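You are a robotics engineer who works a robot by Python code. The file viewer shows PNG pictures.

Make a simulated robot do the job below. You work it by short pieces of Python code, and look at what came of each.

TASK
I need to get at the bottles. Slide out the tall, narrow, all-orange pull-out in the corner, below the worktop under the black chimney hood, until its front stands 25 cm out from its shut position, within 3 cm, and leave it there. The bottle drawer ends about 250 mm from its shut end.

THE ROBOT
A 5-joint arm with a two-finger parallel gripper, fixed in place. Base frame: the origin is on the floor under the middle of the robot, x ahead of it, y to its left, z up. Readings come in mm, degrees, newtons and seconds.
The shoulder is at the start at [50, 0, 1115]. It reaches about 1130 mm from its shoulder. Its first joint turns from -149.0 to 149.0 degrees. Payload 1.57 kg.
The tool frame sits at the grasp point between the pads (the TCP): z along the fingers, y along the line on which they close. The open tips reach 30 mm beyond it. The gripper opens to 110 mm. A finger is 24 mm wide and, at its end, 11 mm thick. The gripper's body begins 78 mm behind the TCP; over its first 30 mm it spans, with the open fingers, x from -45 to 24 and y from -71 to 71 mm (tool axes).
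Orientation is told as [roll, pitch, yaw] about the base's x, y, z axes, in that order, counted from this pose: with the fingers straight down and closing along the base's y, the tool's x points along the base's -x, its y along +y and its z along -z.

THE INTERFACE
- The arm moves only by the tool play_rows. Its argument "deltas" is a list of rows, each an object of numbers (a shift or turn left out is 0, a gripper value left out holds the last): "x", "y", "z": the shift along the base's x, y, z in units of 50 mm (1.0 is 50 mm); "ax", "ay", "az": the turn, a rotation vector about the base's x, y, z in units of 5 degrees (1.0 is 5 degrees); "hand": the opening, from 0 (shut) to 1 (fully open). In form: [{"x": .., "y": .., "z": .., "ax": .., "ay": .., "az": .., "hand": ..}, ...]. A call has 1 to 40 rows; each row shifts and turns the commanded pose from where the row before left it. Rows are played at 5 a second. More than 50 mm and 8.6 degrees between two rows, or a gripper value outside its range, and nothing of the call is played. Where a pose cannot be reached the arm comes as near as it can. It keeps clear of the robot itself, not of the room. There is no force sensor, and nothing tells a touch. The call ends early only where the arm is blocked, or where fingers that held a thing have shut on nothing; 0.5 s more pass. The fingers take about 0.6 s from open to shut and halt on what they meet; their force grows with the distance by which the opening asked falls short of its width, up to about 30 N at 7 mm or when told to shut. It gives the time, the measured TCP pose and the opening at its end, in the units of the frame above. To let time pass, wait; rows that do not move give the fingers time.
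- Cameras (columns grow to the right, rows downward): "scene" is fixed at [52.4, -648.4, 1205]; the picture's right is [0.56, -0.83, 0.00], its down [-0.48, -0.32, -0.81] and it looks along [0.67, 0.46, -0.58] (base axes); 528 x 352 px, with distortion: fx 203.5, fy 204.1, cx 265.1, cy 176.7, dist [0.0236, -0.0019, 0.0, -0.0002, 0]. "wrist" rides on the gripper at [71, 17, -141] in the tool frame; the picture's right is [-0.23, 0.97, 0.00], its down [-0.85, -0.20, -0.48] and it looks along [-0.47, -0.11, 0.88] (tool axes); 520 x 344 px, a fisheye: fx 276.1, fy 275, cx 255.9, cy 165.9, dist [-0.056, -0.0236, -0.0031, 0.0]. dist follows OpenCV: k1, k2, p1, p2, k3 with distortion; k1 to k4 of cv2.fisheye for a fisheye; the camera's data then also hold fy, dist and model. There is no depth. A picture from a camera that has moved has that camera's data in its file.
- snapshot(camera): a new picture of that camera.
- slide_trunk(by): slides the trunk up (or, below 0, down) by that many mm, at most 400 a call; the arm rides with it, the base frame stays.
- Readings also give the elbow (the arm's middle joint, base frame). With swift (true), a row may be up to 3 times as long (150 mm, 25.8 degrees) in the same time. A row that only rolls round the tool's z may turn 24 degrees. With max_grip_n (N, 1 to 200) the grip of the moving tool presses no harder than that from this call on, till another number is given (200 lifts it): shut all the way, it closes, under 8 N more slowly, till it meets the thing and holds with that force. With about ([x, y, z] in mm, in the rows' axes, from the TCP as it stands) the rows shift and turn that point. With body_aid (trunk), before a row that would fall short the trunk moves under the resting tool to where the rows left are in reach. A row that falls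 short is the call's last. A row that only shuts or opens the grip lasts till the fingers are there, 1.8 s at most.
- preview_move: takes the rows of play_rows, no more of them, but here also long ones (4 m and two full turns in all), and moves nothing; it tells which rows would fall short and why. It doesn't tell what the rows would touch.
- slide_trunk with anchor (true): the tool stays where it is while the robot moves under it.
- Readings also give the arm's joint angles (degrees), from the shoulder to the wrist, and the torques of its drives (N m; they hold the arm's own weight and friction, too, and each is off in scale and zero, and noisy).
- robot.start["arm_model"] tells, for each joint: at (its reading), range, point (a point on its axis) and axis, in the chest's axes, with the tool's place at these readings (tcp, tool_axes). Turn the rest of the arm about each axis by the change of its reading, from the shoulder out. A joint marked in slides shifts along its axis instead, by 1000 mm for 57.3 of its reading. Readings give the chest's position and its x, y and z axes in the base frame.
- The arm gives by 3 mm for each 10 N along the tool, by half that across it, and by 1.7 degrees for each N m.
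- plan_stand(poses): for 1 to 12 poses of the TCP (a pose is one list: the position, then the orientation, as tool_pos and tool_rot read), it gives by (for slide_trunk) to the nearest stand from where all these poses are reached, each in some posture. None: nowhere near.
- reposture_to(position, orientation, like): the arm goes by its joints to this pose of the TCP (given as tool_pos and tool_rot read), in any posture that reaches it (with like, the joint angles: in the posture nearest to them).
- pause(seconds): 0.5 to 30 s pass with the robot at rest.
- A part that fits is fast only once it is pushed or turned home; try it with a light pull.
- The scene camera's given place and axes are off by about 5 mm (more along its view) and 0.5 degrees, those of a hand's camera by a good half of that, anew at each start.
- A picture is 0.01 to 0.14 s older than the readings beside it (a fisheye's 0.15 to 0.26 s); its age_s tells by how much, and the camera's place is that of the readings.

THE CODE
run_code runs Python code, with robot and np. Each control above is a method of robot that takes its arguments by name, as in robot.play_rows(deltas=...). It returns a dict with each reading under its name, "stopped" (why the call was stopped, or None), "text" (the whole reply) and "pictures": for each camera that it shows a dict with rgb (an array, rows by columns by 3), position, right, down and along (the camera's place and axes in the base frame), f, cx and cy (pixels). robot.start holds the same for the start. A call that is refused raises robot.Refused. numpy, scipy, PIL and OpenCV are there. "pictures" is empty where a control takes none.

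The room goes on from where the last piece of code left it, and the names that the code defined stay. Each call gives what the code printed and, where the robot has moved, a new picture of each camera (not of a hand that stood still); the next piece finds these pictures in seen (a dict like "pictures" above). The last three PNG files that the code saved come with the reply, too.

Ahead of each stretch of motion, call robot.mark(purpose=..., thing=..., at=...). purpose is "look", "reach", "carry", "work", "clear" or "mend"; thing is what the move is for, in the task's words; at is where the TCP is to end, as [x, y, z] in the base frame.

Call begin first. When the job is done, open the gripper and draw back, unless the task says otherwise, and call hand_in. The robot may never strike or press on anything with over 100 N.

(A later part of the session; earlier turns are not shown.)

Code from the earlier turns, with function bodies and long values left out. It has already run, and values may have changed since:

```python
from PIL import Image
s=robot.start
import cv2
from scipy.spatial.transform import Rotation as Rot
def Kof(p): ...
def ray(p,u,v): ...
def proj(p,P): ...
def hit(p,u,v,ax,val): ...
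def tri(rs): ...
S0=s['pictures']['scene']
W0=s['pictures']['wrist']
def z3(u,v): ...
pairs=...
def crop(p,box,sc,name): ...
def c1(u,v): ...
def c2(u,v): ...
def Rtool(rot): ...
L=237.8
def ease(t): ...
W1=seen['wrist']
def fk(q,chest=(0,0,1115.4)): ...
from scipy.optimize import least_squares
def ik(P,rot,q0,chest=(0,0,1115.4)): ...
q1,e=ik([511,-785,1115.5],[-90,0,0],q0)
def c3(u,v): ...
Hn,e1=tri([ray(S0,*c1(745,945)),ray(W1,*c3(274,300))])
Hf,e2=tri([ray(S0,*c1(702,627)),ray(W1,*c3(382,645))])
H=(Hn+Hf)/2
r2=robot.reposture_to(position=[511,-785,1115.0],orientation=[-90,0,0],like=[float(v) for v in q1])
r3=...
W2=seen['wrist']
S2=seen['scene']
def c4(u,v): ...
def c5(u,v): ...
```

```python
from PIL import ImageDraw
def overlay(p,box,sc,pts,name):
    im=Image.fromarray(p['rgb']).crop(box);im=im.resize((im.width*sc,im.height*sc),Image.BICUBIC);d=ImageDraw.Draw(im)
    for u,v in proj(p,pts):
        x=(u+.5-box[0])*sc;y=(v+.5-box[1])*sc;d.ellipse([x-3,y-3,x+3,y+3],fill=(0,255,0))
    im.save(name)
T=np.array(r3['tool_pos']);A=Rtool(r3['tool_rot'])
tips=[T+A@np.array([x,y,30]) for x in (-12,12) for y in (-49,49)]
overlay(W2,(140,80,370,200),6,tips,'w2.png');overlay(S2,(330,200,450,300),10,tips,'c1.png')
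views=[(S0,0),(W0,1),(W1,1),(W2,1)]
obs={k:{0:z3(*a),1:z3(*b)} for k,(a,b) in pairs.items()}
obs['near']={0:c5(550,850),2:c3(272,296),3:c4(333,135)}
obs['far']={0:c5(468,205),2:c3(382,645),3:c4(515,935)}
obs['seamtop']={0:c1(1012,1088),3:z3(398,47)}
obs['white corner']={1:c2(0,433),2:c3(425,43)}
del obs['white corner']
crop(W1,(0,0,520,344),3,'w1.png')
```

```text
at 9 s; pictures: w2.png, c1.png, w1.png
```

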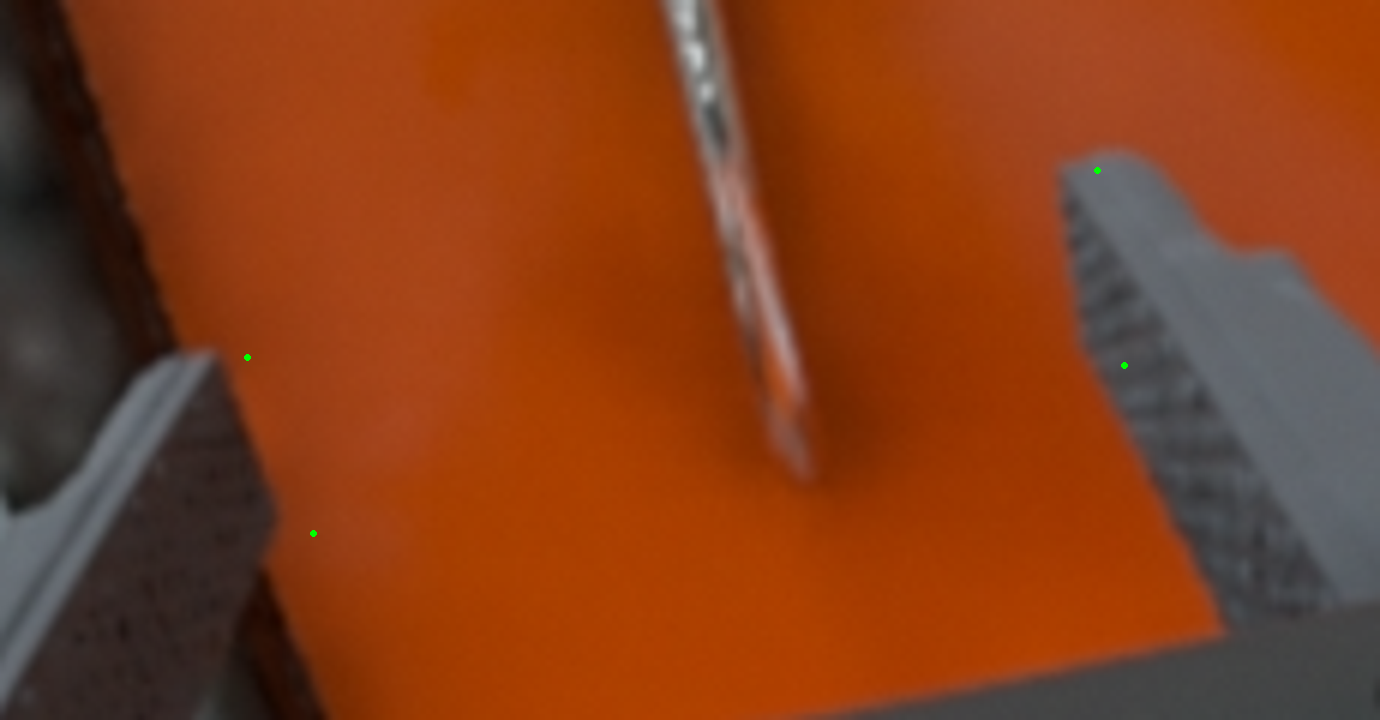

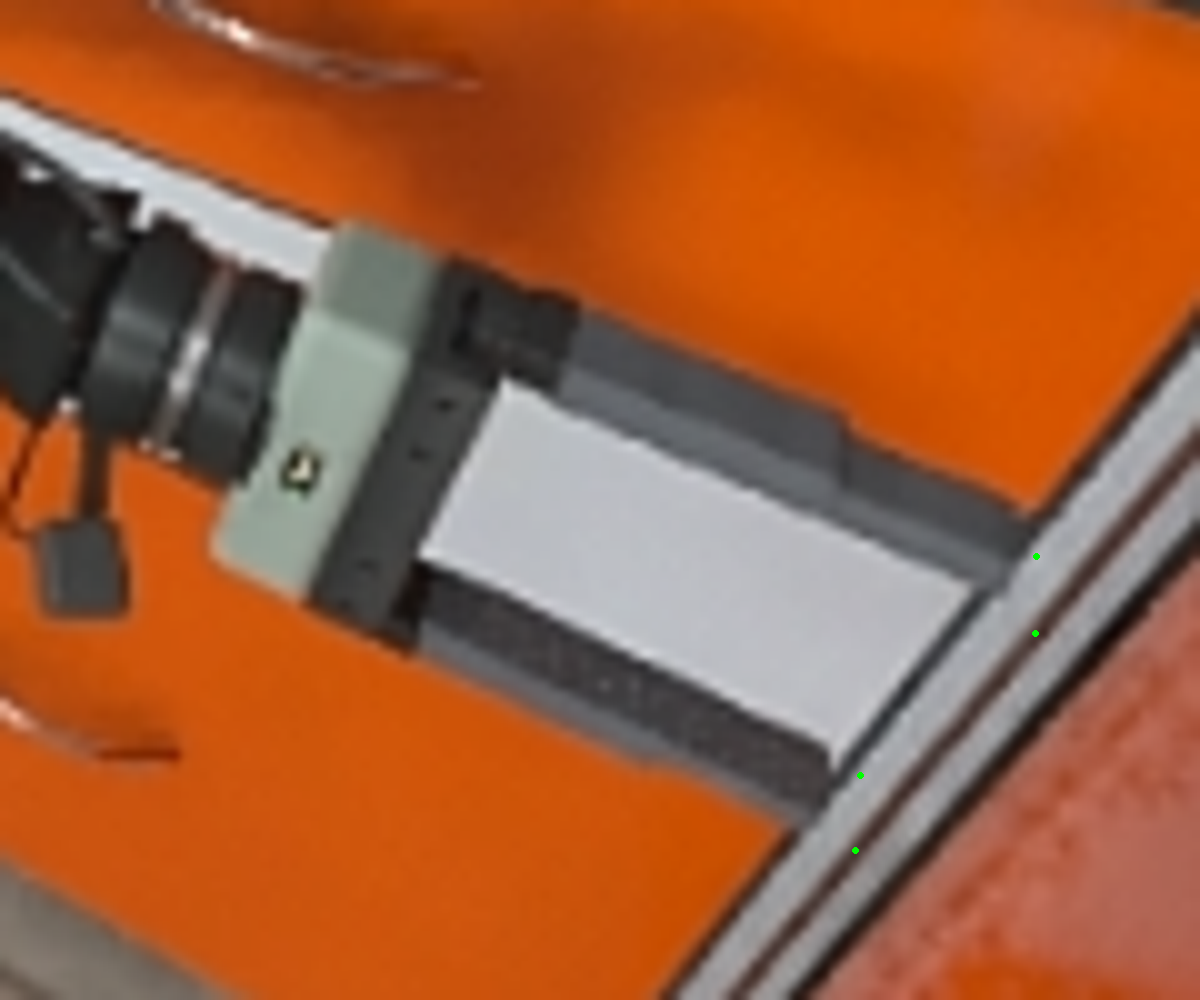

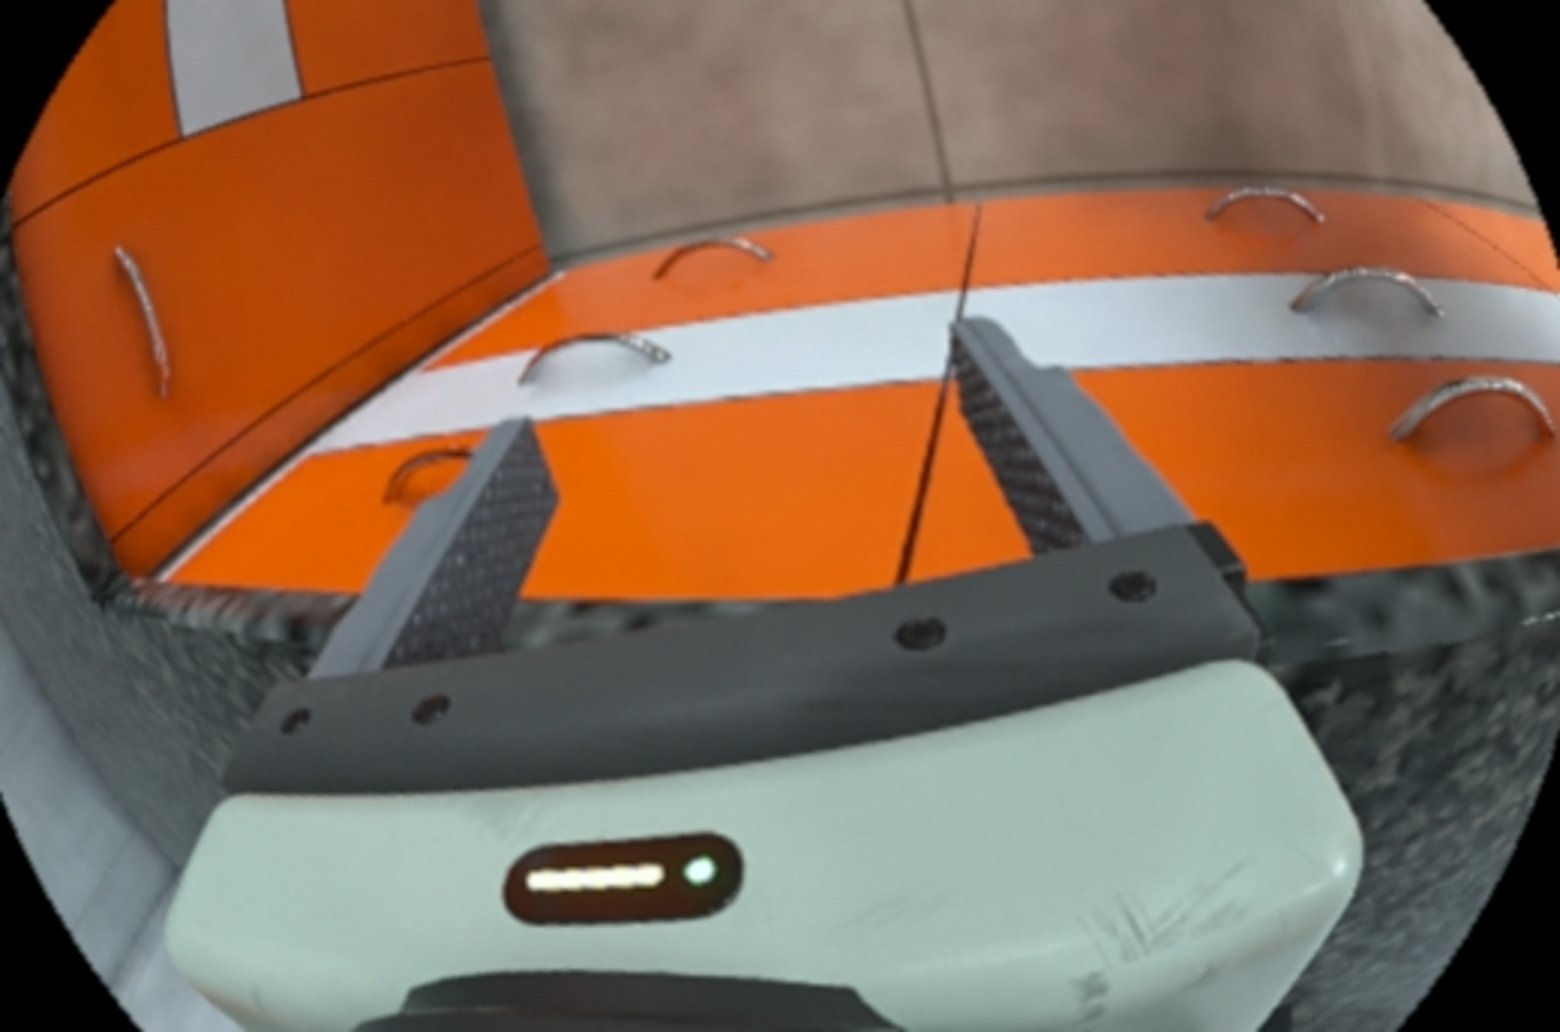

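```python
for k,a in {'R top R':(388,502),'R mid L':(670,357),'R mid R':(524,383),'R bot L':(772,258),'R bot R':(658,277),'M mid L':(1441,314),'M mid R':(1293,310),'M bot L':(1323,219),'M bot R':(1207,218),'seam bot':(980,203)}.items(): obs[k][2]=z3(*a)
obs['wc']={1:c2(107,372),2:z3(302,98)};obs['sb']={1:c2(375,270),2:z3(491,58)}
def cw(u,v): return (140+(u+.5)/6-.5,80+(v+.5)/6-.5)
def cs(u,v): return (330+(u+.5)/10-.5,200+(v+.5)/10-.5)
# tips order: (x-12,y-49),(x-12,y+49),(x+12,y-49),(x+12,y+49)
known=[(3,tips[0],cw(279,515)),(3,tips[1],cw(1083,345)),(3,tips[2],cw(216,352)),(3,tips[3],cw(1058,168)),
(0,tips[2],cs(995,600)),(0,tips[1],cs(828,745)),(0,tips[3],cs(822,815))]
T0=np.array(s['tool_pos']);A0=Rtool(s['tool_rot'])
known+=[(0,T0+A0@np.array([12,60,30]),z3(737,431)),(0,T0+A0@np.array([12,-60,30]),z3(815,454))]
def adj(p,x):
    B=np.stack([p['right'],p['down'],p['along']],1);B2=B@Rot.from_rotvec(np.radians(x[3:6])).as_matrix()
    q=dict(p);q['position']=p['position']+B@x[:3];q['right'],q['down'],q['along']=B2.T;return q
def solve():
    keys=list(obs)
    X0=np.r_[np.zeros(12),np.concatenate([tri([ray(views[i][0],*uv) for i,uv in obs[k].items()])[0] for k in keys])]
    def f(X):
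        V=[adj(p,X[6*c:6*c+6]) for p,c in views]
        r=[X[:3]/[5,5,8],X[3:6]/.5,X[6:9]/3,X[9:12]/.3]
        for j,k in enumerate(keys):
            for i,uv in obs[k].items(): r.append((proj(V[i],X[12+3*j:15+3*j])[0]-uv)/.8)
        for i,P,uv in known: r.append((proj(V[i],P)[0]-uv)/.8)
        return np.concatenate(r)
    o=least_squares(f,X0,loss='soft_l1')
    print(o.x[:12],np.sqrt(np.mean(o.fun**2)))
    for j,k in enumerate(keys): print(k,o.x[12+3*j:15+3*j])
    return o.x
X=solve()
```

```text
[ -2.2  -2.7 -11.7  -0.5   0.   -0.1   2.7   0.9  -3.   -0.2   0.5  -0.1] 1.042861516970916
R top L [ 701.5 -557.1  697.1]
R top R [ 701.4 -683.9  702.4]
R mid L [ 700.  -558.7  524.2]
R mid R [ 702.4 -685.9  524.4]
R bot L [ 701.3 -560.1  249.7]
R bot R [ 701.6 -686.   249.4]
M top L [709.5  11.2 685.8]
M mid L [707.2   9.5 508.9]
M mid R [ 700.9 -128.9  521.1]
M bot L [702.3   5.1 239.2]
M bot R [ 700.6 -123.9  244.6]
seam bot [ 702.9 -359.    95.2]
near [ 454.2 -918.4  704.7]
far [ 586.1 -920.7  705. ]
seamtop [ 384.4 -912.5  809.9]
wc [  347.1 -1073.6   303.3]
sb [  359.2 -1023.1   -56.8]
at 9 s; pictures: none, as the robot has not moved
```

```python
def seg(d,N,ax=0,h0=None,h1=None):
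    rows=[];pt=0
    for i in range(1,N+1):
        t=ease(i/N);k=t-pt;pt=t
        r=dict(x=d[0]*k/50,y=d[1]*k/50,z=d[2]*k/50,ax=ax*k/5)
        if h1 is not None: r['hand']=h0+(h1-h0)*i/N
        rows.append(r)
    return rows
rows=seg([7.5,-73,-L*np.sin(np.radians(2.1))],7,ax=2.1,h0=.89,h1=.36)
pv=robot.preview_move(deltas=rows)['text'];print(pv);assert 'every row' in pv
robot.mark(purpose='reach',thing='handle of the orange bottle pull-out',at=[519,-859,707])
r4=robot.play_rows(deltas=rows);print(r4['text'])
W3=r4['pictures']['wrist'];S3=r4['pictures']['scene']
crop(W3,(180,30,340,230),6,'c2.png');crop(S3,(405,235,505,330),11,'c1.png')
```

```text
every row is in reach
time_s: 10.5
tool_pos: [518.4, -856.5, 706.8]
tool_rot: [-88.1, -0.1, -0.2]
grip_width: 40.0
joint angles: [52.8, 0.0, 0.0, 14.7, -87.0, -37.4, -2.3]
joint torques: [-0.18, 0.03, 0.13, 0.15, -0.77, 0.04, -0.04]
elbow: [457.6, -543.4, 714.6]
joints allow a turn about the tool's z of: [170.0, -170.0]
trunk travel left (down, up): [-211.0, 759.0]
chest position: [1.0, -0.3, 714.0]
chest axes: [[1.0, -0.0001, 0.0], [0.0001, 1.0, 0.0], [0.0, 0.0, 1.0]]
Traceback (most recent call last):
  File "code13", line 14, in <module>
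    W3=r4['pictures']['wrist'];S3=r4['pictures']['scene']
       ~~~~~~~~~~~~~~^^^^^^^^^
KeyError: 'wrist'
at 11 s; pictures: scene, wrist
```

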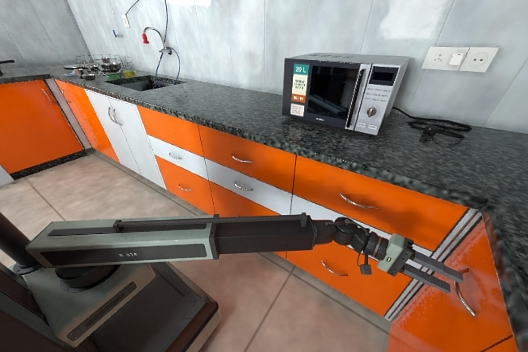

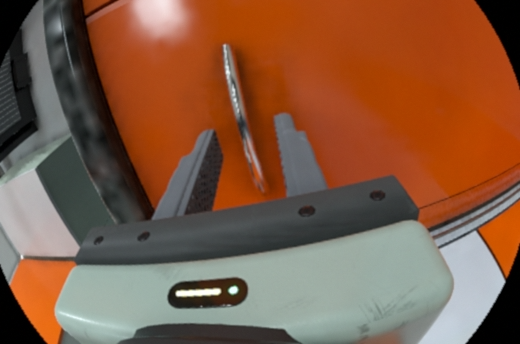

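```python
W3=seen['wrist'];S3=seen['scene']
T4=np.array(r4['tool_pos']);A4=Rtool(r4['tool_rot'])
tips4=[T4+A4@np.array([x,y,30]) for x in (-12,12) for y in (-20,20)]
overlay(adj(W3,X[6:12]),(180,30,340,230),6,tips4+[[454.2,-918.4,704.7],[586.1,-920.7,705]],'c2.png');overlay(adj(S3,X[:6]),(405,235,505,330),11,tips4,'c1.png')
```

```text
at 11 s; pictures: c2.png, c1.png
```

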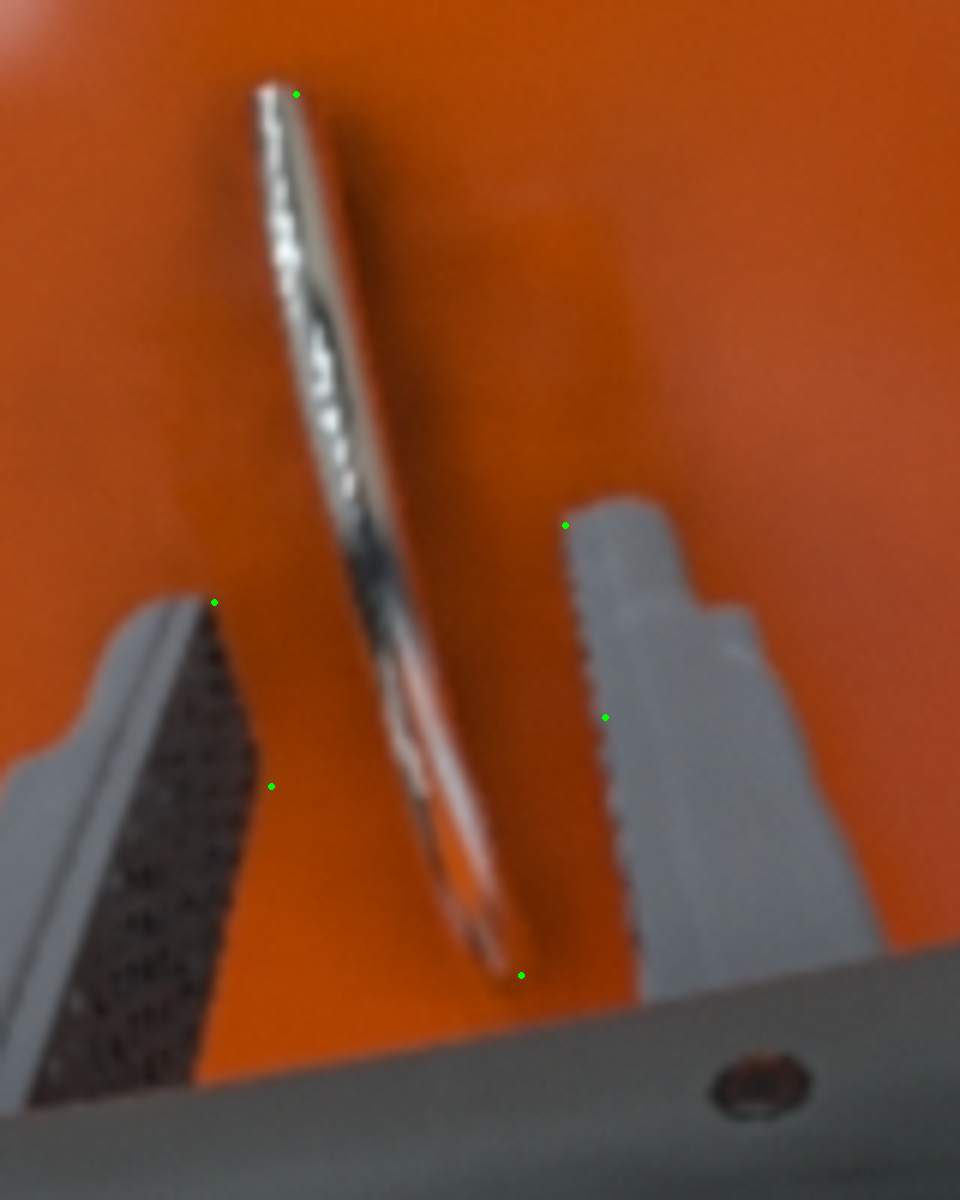

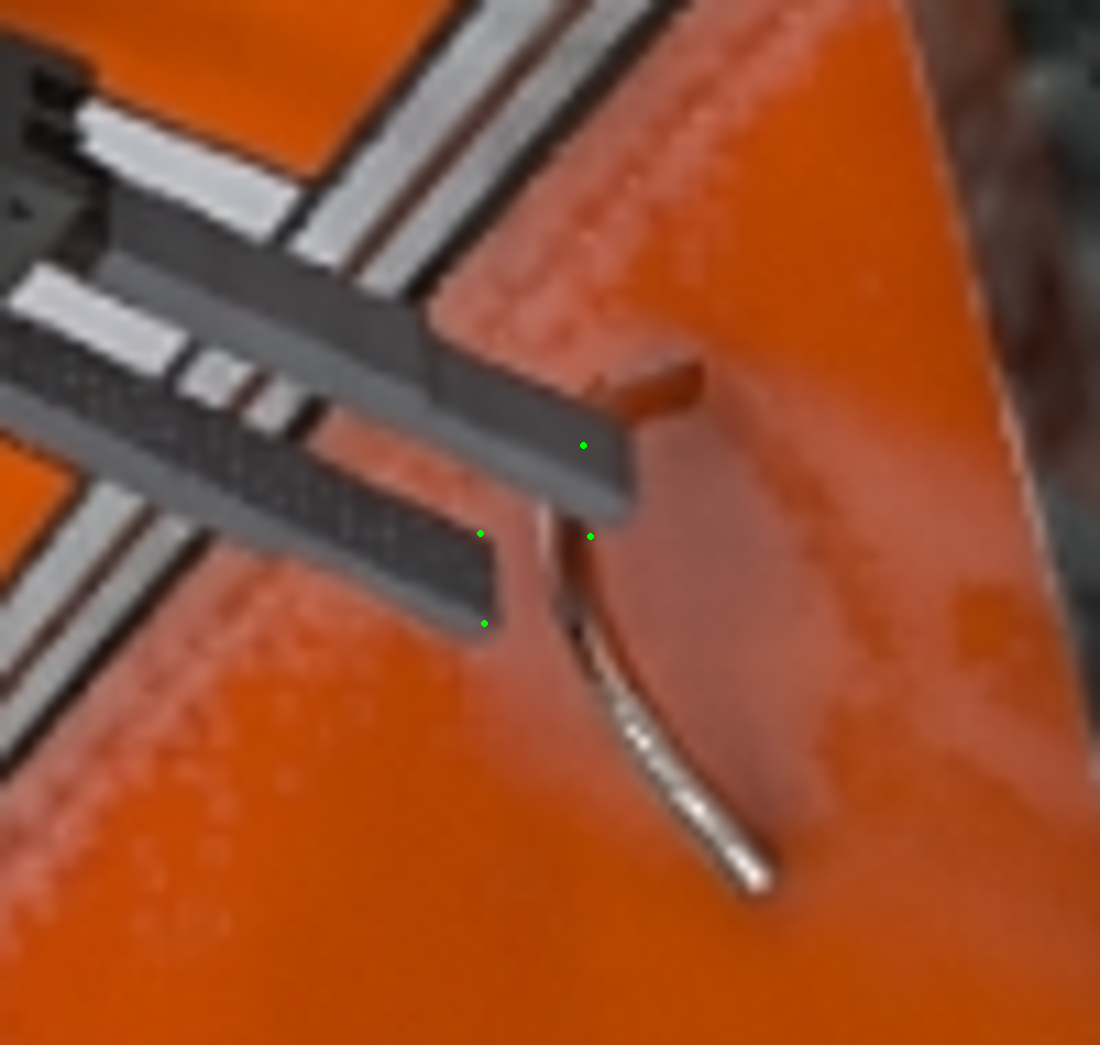

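```python
def c6(u,v): return (180+(u+.5)/6-.5,30+(v+.5)/6-.5)
def c7(u,v): return (405+(u+.5)/11-.5,235+(v+.5)/11-.5)
views.append((W3,1))
obs['near'][4]=c6(281,88);obs['far'][4]=c6(506,965)
for k in ('wc','sb','M top L','M mid L','M bot L','M bot R','M mid R'): obs.pop(k)
known+=[(0,tips4[1],c7(493,540)),(0,tips4[3],c7(497,622)),(0,tips4[2],c7(610,533)),(4,tips4[2],c6(211,597)),(4,tips4[3],c6(562,515))]
X=solve()
Sa=adj(S2,X[:6])
for a in [(468,205),(315,290),(298,380),(315,490),(550,850)]: print(hit(Sa,*c5(*a),2,706))
print('tip mid',np.mean(tips4,0), hit(Sa,*c7(551,536),2,706))
```

```text
[ -0.6  -1.7 -10.6  -0.5  -0.1  -0.1   3.8   2.1  -2.4   0.    0.2  -0. ] 1.1649031223397768
R top L [ 699.9 -557.   698. ]
R top R [ 699.4 -683.2  703.5]
R mid L [ 697.6 -558.4  526.9]
R mid R [ 699.4 -684.8  527.3]
R bot L [ 697.2 -559.5  256. ]
R bot R [ 697.1 -684.1  256.1]
seam bot [ 699.  -360.3  103.4]
near [ 453.6 -916.3  705.8]
far [ 583.8 -918.8  706.4]
seamtop [ 384.4 -911.3  809.3]
[ 583.5 -917.9  706. ]
[ 547.6 -894.2  706. ]
[ 525.7 -890.7  706. ]
[ 504.1 -891.8  706. ]
[ 457.4 -917.1  706. ]
tip mid [ 518.3 -886.5  705.8] [ 519.2 -888.2  706. ]
at 11 s; pictures: none, as the robot has not moved
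```

```python
robot.mark(purpose='reach',thing='handle of the orange bottle pull-out',at=[518.5,-878.5,706.5])
rows=seg([0,-21,0],4)+[dict(hand=0),dict(hand=0)]
r5=robot.play_rows(deltas=rows);print(r5['text'])
```

```text
time_s: 12.7
tool_pos: [520.0, -879.1, 707.7]
tool_rot: [-88.2, 0.1, -0.1]
grip_width: 8.7
joint angles: [53.7, 0.0, 0.0, 15.8, -87.0, -36.6, -2.6]
joint torques: [-0.11, 0.05, 0.13, -0.86, 0.38, -0.21, -0.06]
elbow: [461.0, -562.9, 714.6]
joints allow a turn about the tool's z of: [170.0, -170.0]
trunk travel left (down, up): [-211.0, 759.0]
chest position: [0.8, 0.1, 714.1]
chest axes: [[1.0, -0.0001, 0.0004], [0.0001, 1.0, -0.0006], [-0.0004, 0.0006, 1.0]]
at 13 s; pictures: scene, wrist
```

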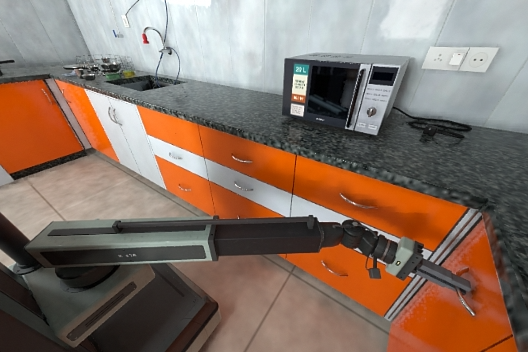

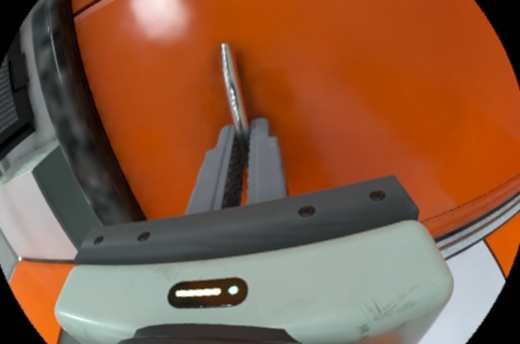

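```python
W4=seen['wrist'];S4=seen['scene']
rows=seg([0,250,0],24)
pv=robot.preview_move(deltas=rows)['text'];print(pv);assert 'every row' in pv
robot.mark(purpose='work',thing='orange bottle pull-out, slid out 25 cm',at=[519.5,-629,707])
r6=robot.play_rows(deltas=rows);print(r6['text'])
```

```text
every row is in reach
time_s: 17.8
tool_pos: [518.6, -631.1, 707.9]
tool_rot: [-87.7, -0.1, 0.0]
grip_width: 8.7
joint angles: [39.9, 0.0, 0.0, 5.3, -87.1, -50.2, -1.9]
joint torques: [0.08, 0.05, 0.14, -7.44, -0.21, -1.17, -0.02]
elbow: [442.9, -328.3, 715.4]
joints allow a turn about the tool's z of: [170.0, -170.0]
trunk travel left (down, up): [-211.0, 759.0]
chest position: [1.2, -0.0, 717.7]
chest axes: [[1.0, 0.0, -0.0001], [0.0, 1.0, 0.0], [0.0001, 0.0, 1.0]]
at 18 s; pictures: scene, wrist
```

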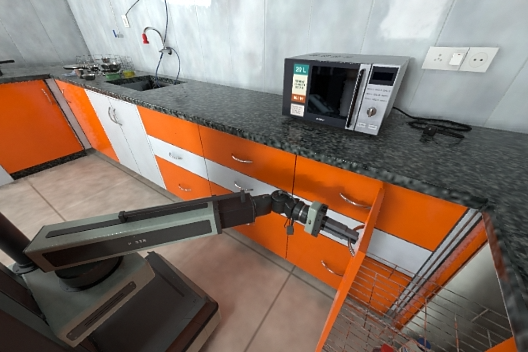

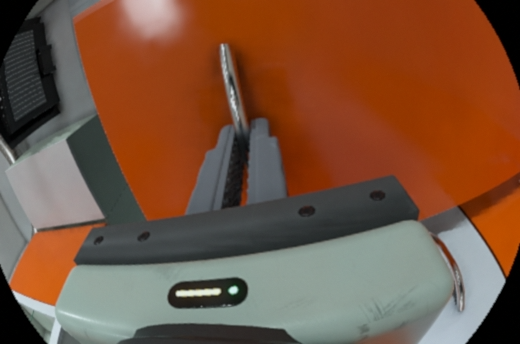

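```python
W5=seen['wrist'];S5=seen['scene']
rows=[dict(hand=.45)]+seg([0,90,0],7,h0=.45,h1=.8)
pv=robot.preview_move(deltas=rows)['text'];print(pv);assert 'every row' in pv
robot.mark(purpose='clear',thing='handle of the orange bottle pull-out',at=[519,-540,707])
r7=robot.play_rows(deltas=rows);print(r7['text'])
```

```text
every row is in reach
time_s: 20.5
tool_pos: [517.8, -537.5, 706.6]
tool_rot: [-88.2, 0.0, 0.1]
grip_width: 88.4
joint angles: [32.7, 0.0, 0.0, 2.1, -87.9, -57.2, -1.2]
joint torques: [-0.37, 0.04, 0.14, -0.28, -1.08, -0.01, -0.04]
elbow: [433.2, -246.7, 714.6]
joints allow a turn about the tool's z of: [170.0, -170.0]
trunk travel left (down, up): [-211.0, 759.0]
chest position: [-0.1, -1.1, 714.4]
chest axes: [[1.0, 0.0, 0.0], [0.0, 1.0, 0.0], [0.0, 0.0, 1.0]]
at 20 s; pictures: scene, wrist
```

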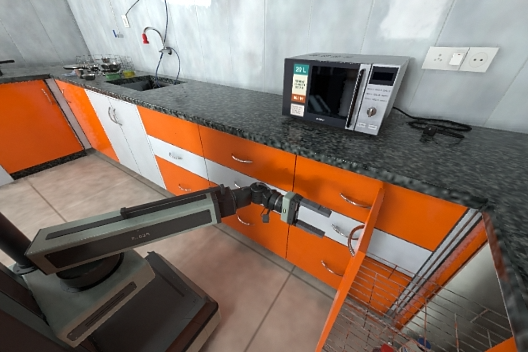

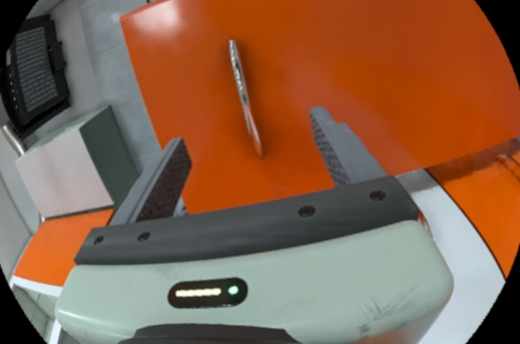

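```python
robot.pause(seconds=1.5)
S6=robot.snapshot(camera='scene')['pictures']['scene'];W6=robot.snapshot(camera='wrist')['pictures']['wrist']
feet=np.array([[453.6,-916.3,705.8],[583.8,-918.8,706.4]])
overlay(adj(S6,X[:6]),(300,165,528,352),6,np.vstack([feet+[0,d,0] for d in (220,250,280)]),'c1.png')
overlay(adj(W6,X[6:12]),(180,20,320,180),6,feet+[0,250,0],'c2.png')
g=lambda p:cv2.cvtColor(p['rgb'][180:340,345:400],cv2.COLOR_RGB2GRAY).astype(np.float32)
print(np.abs(g(S6)-g(seen['scene'])).mean())
```

```text
0.7730682
at 22 s; pictures: scene, wrist, c1.png, c2.png
```

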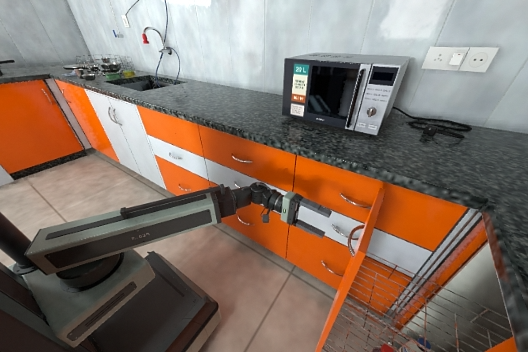

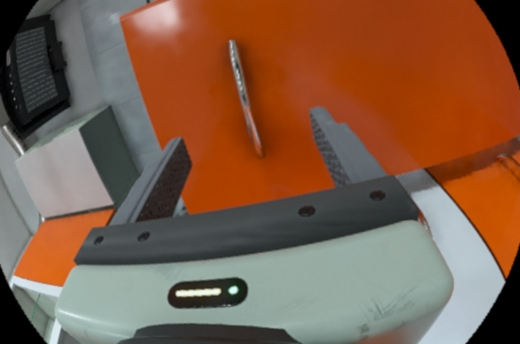

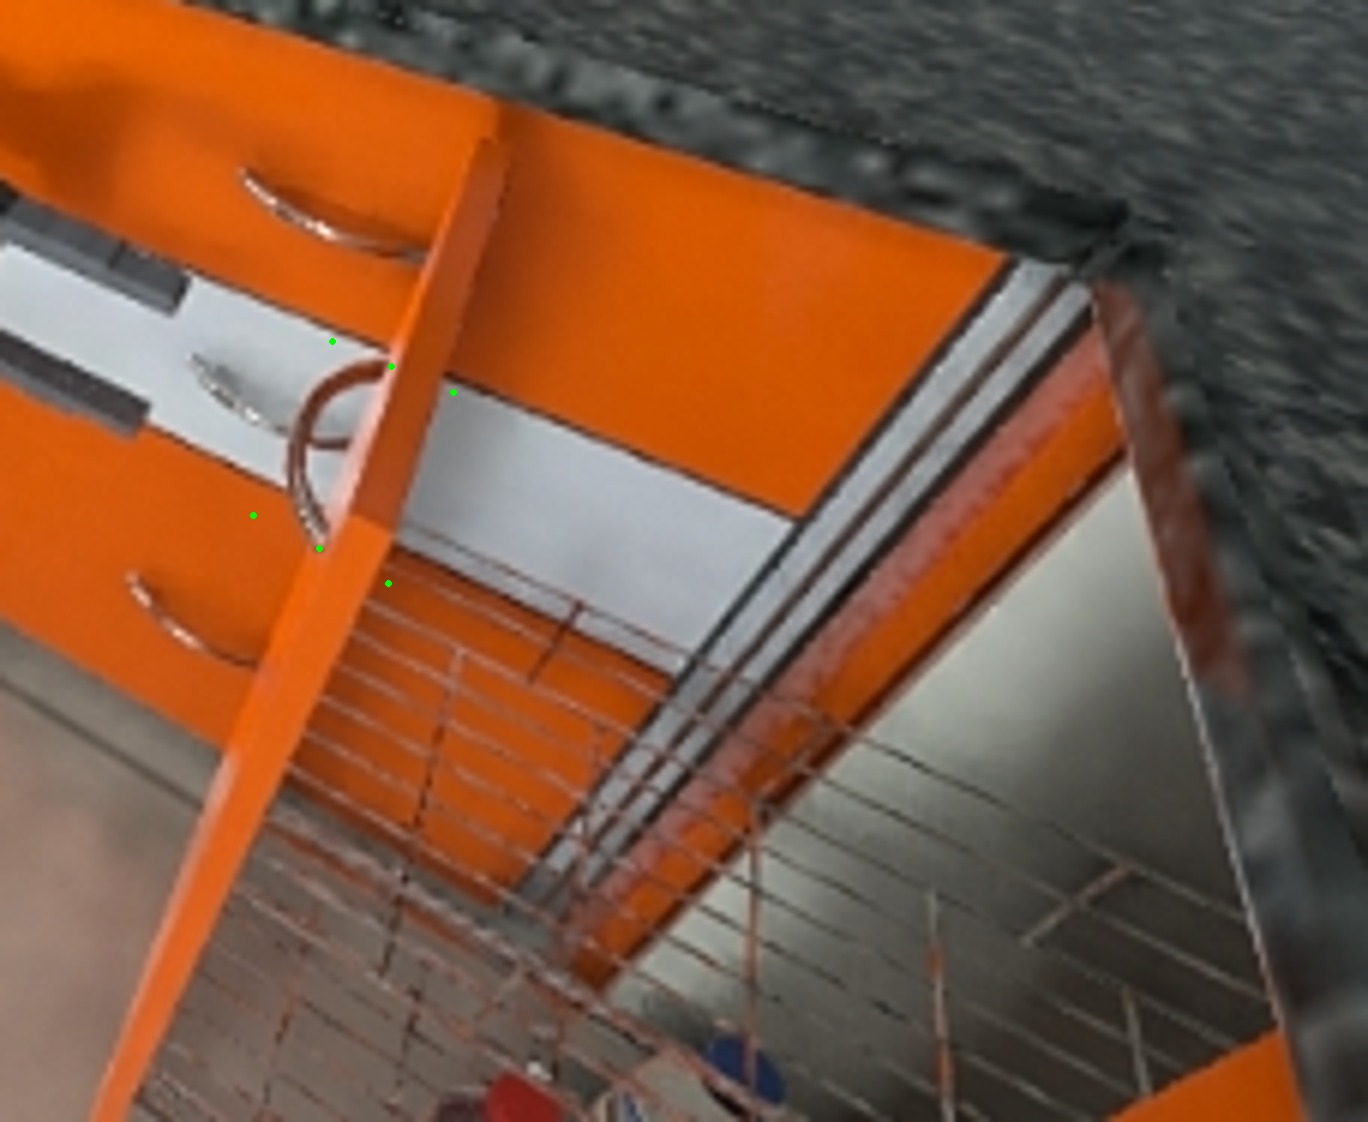

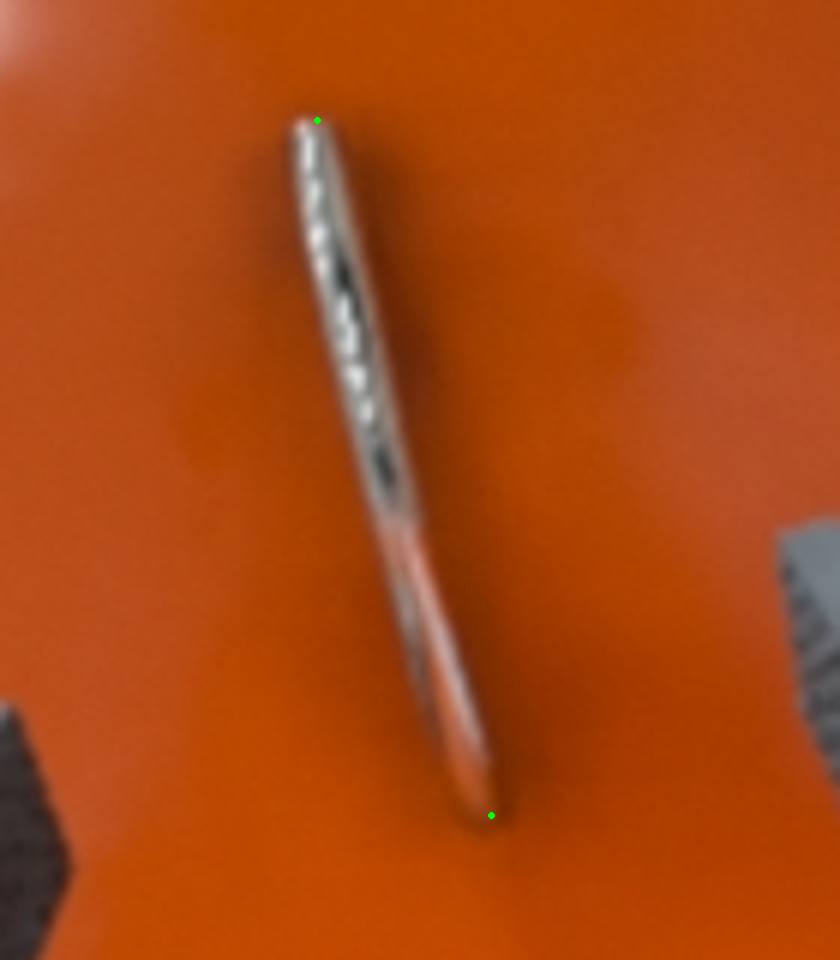

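Request:
hand_in()

```text
Handed in.
```

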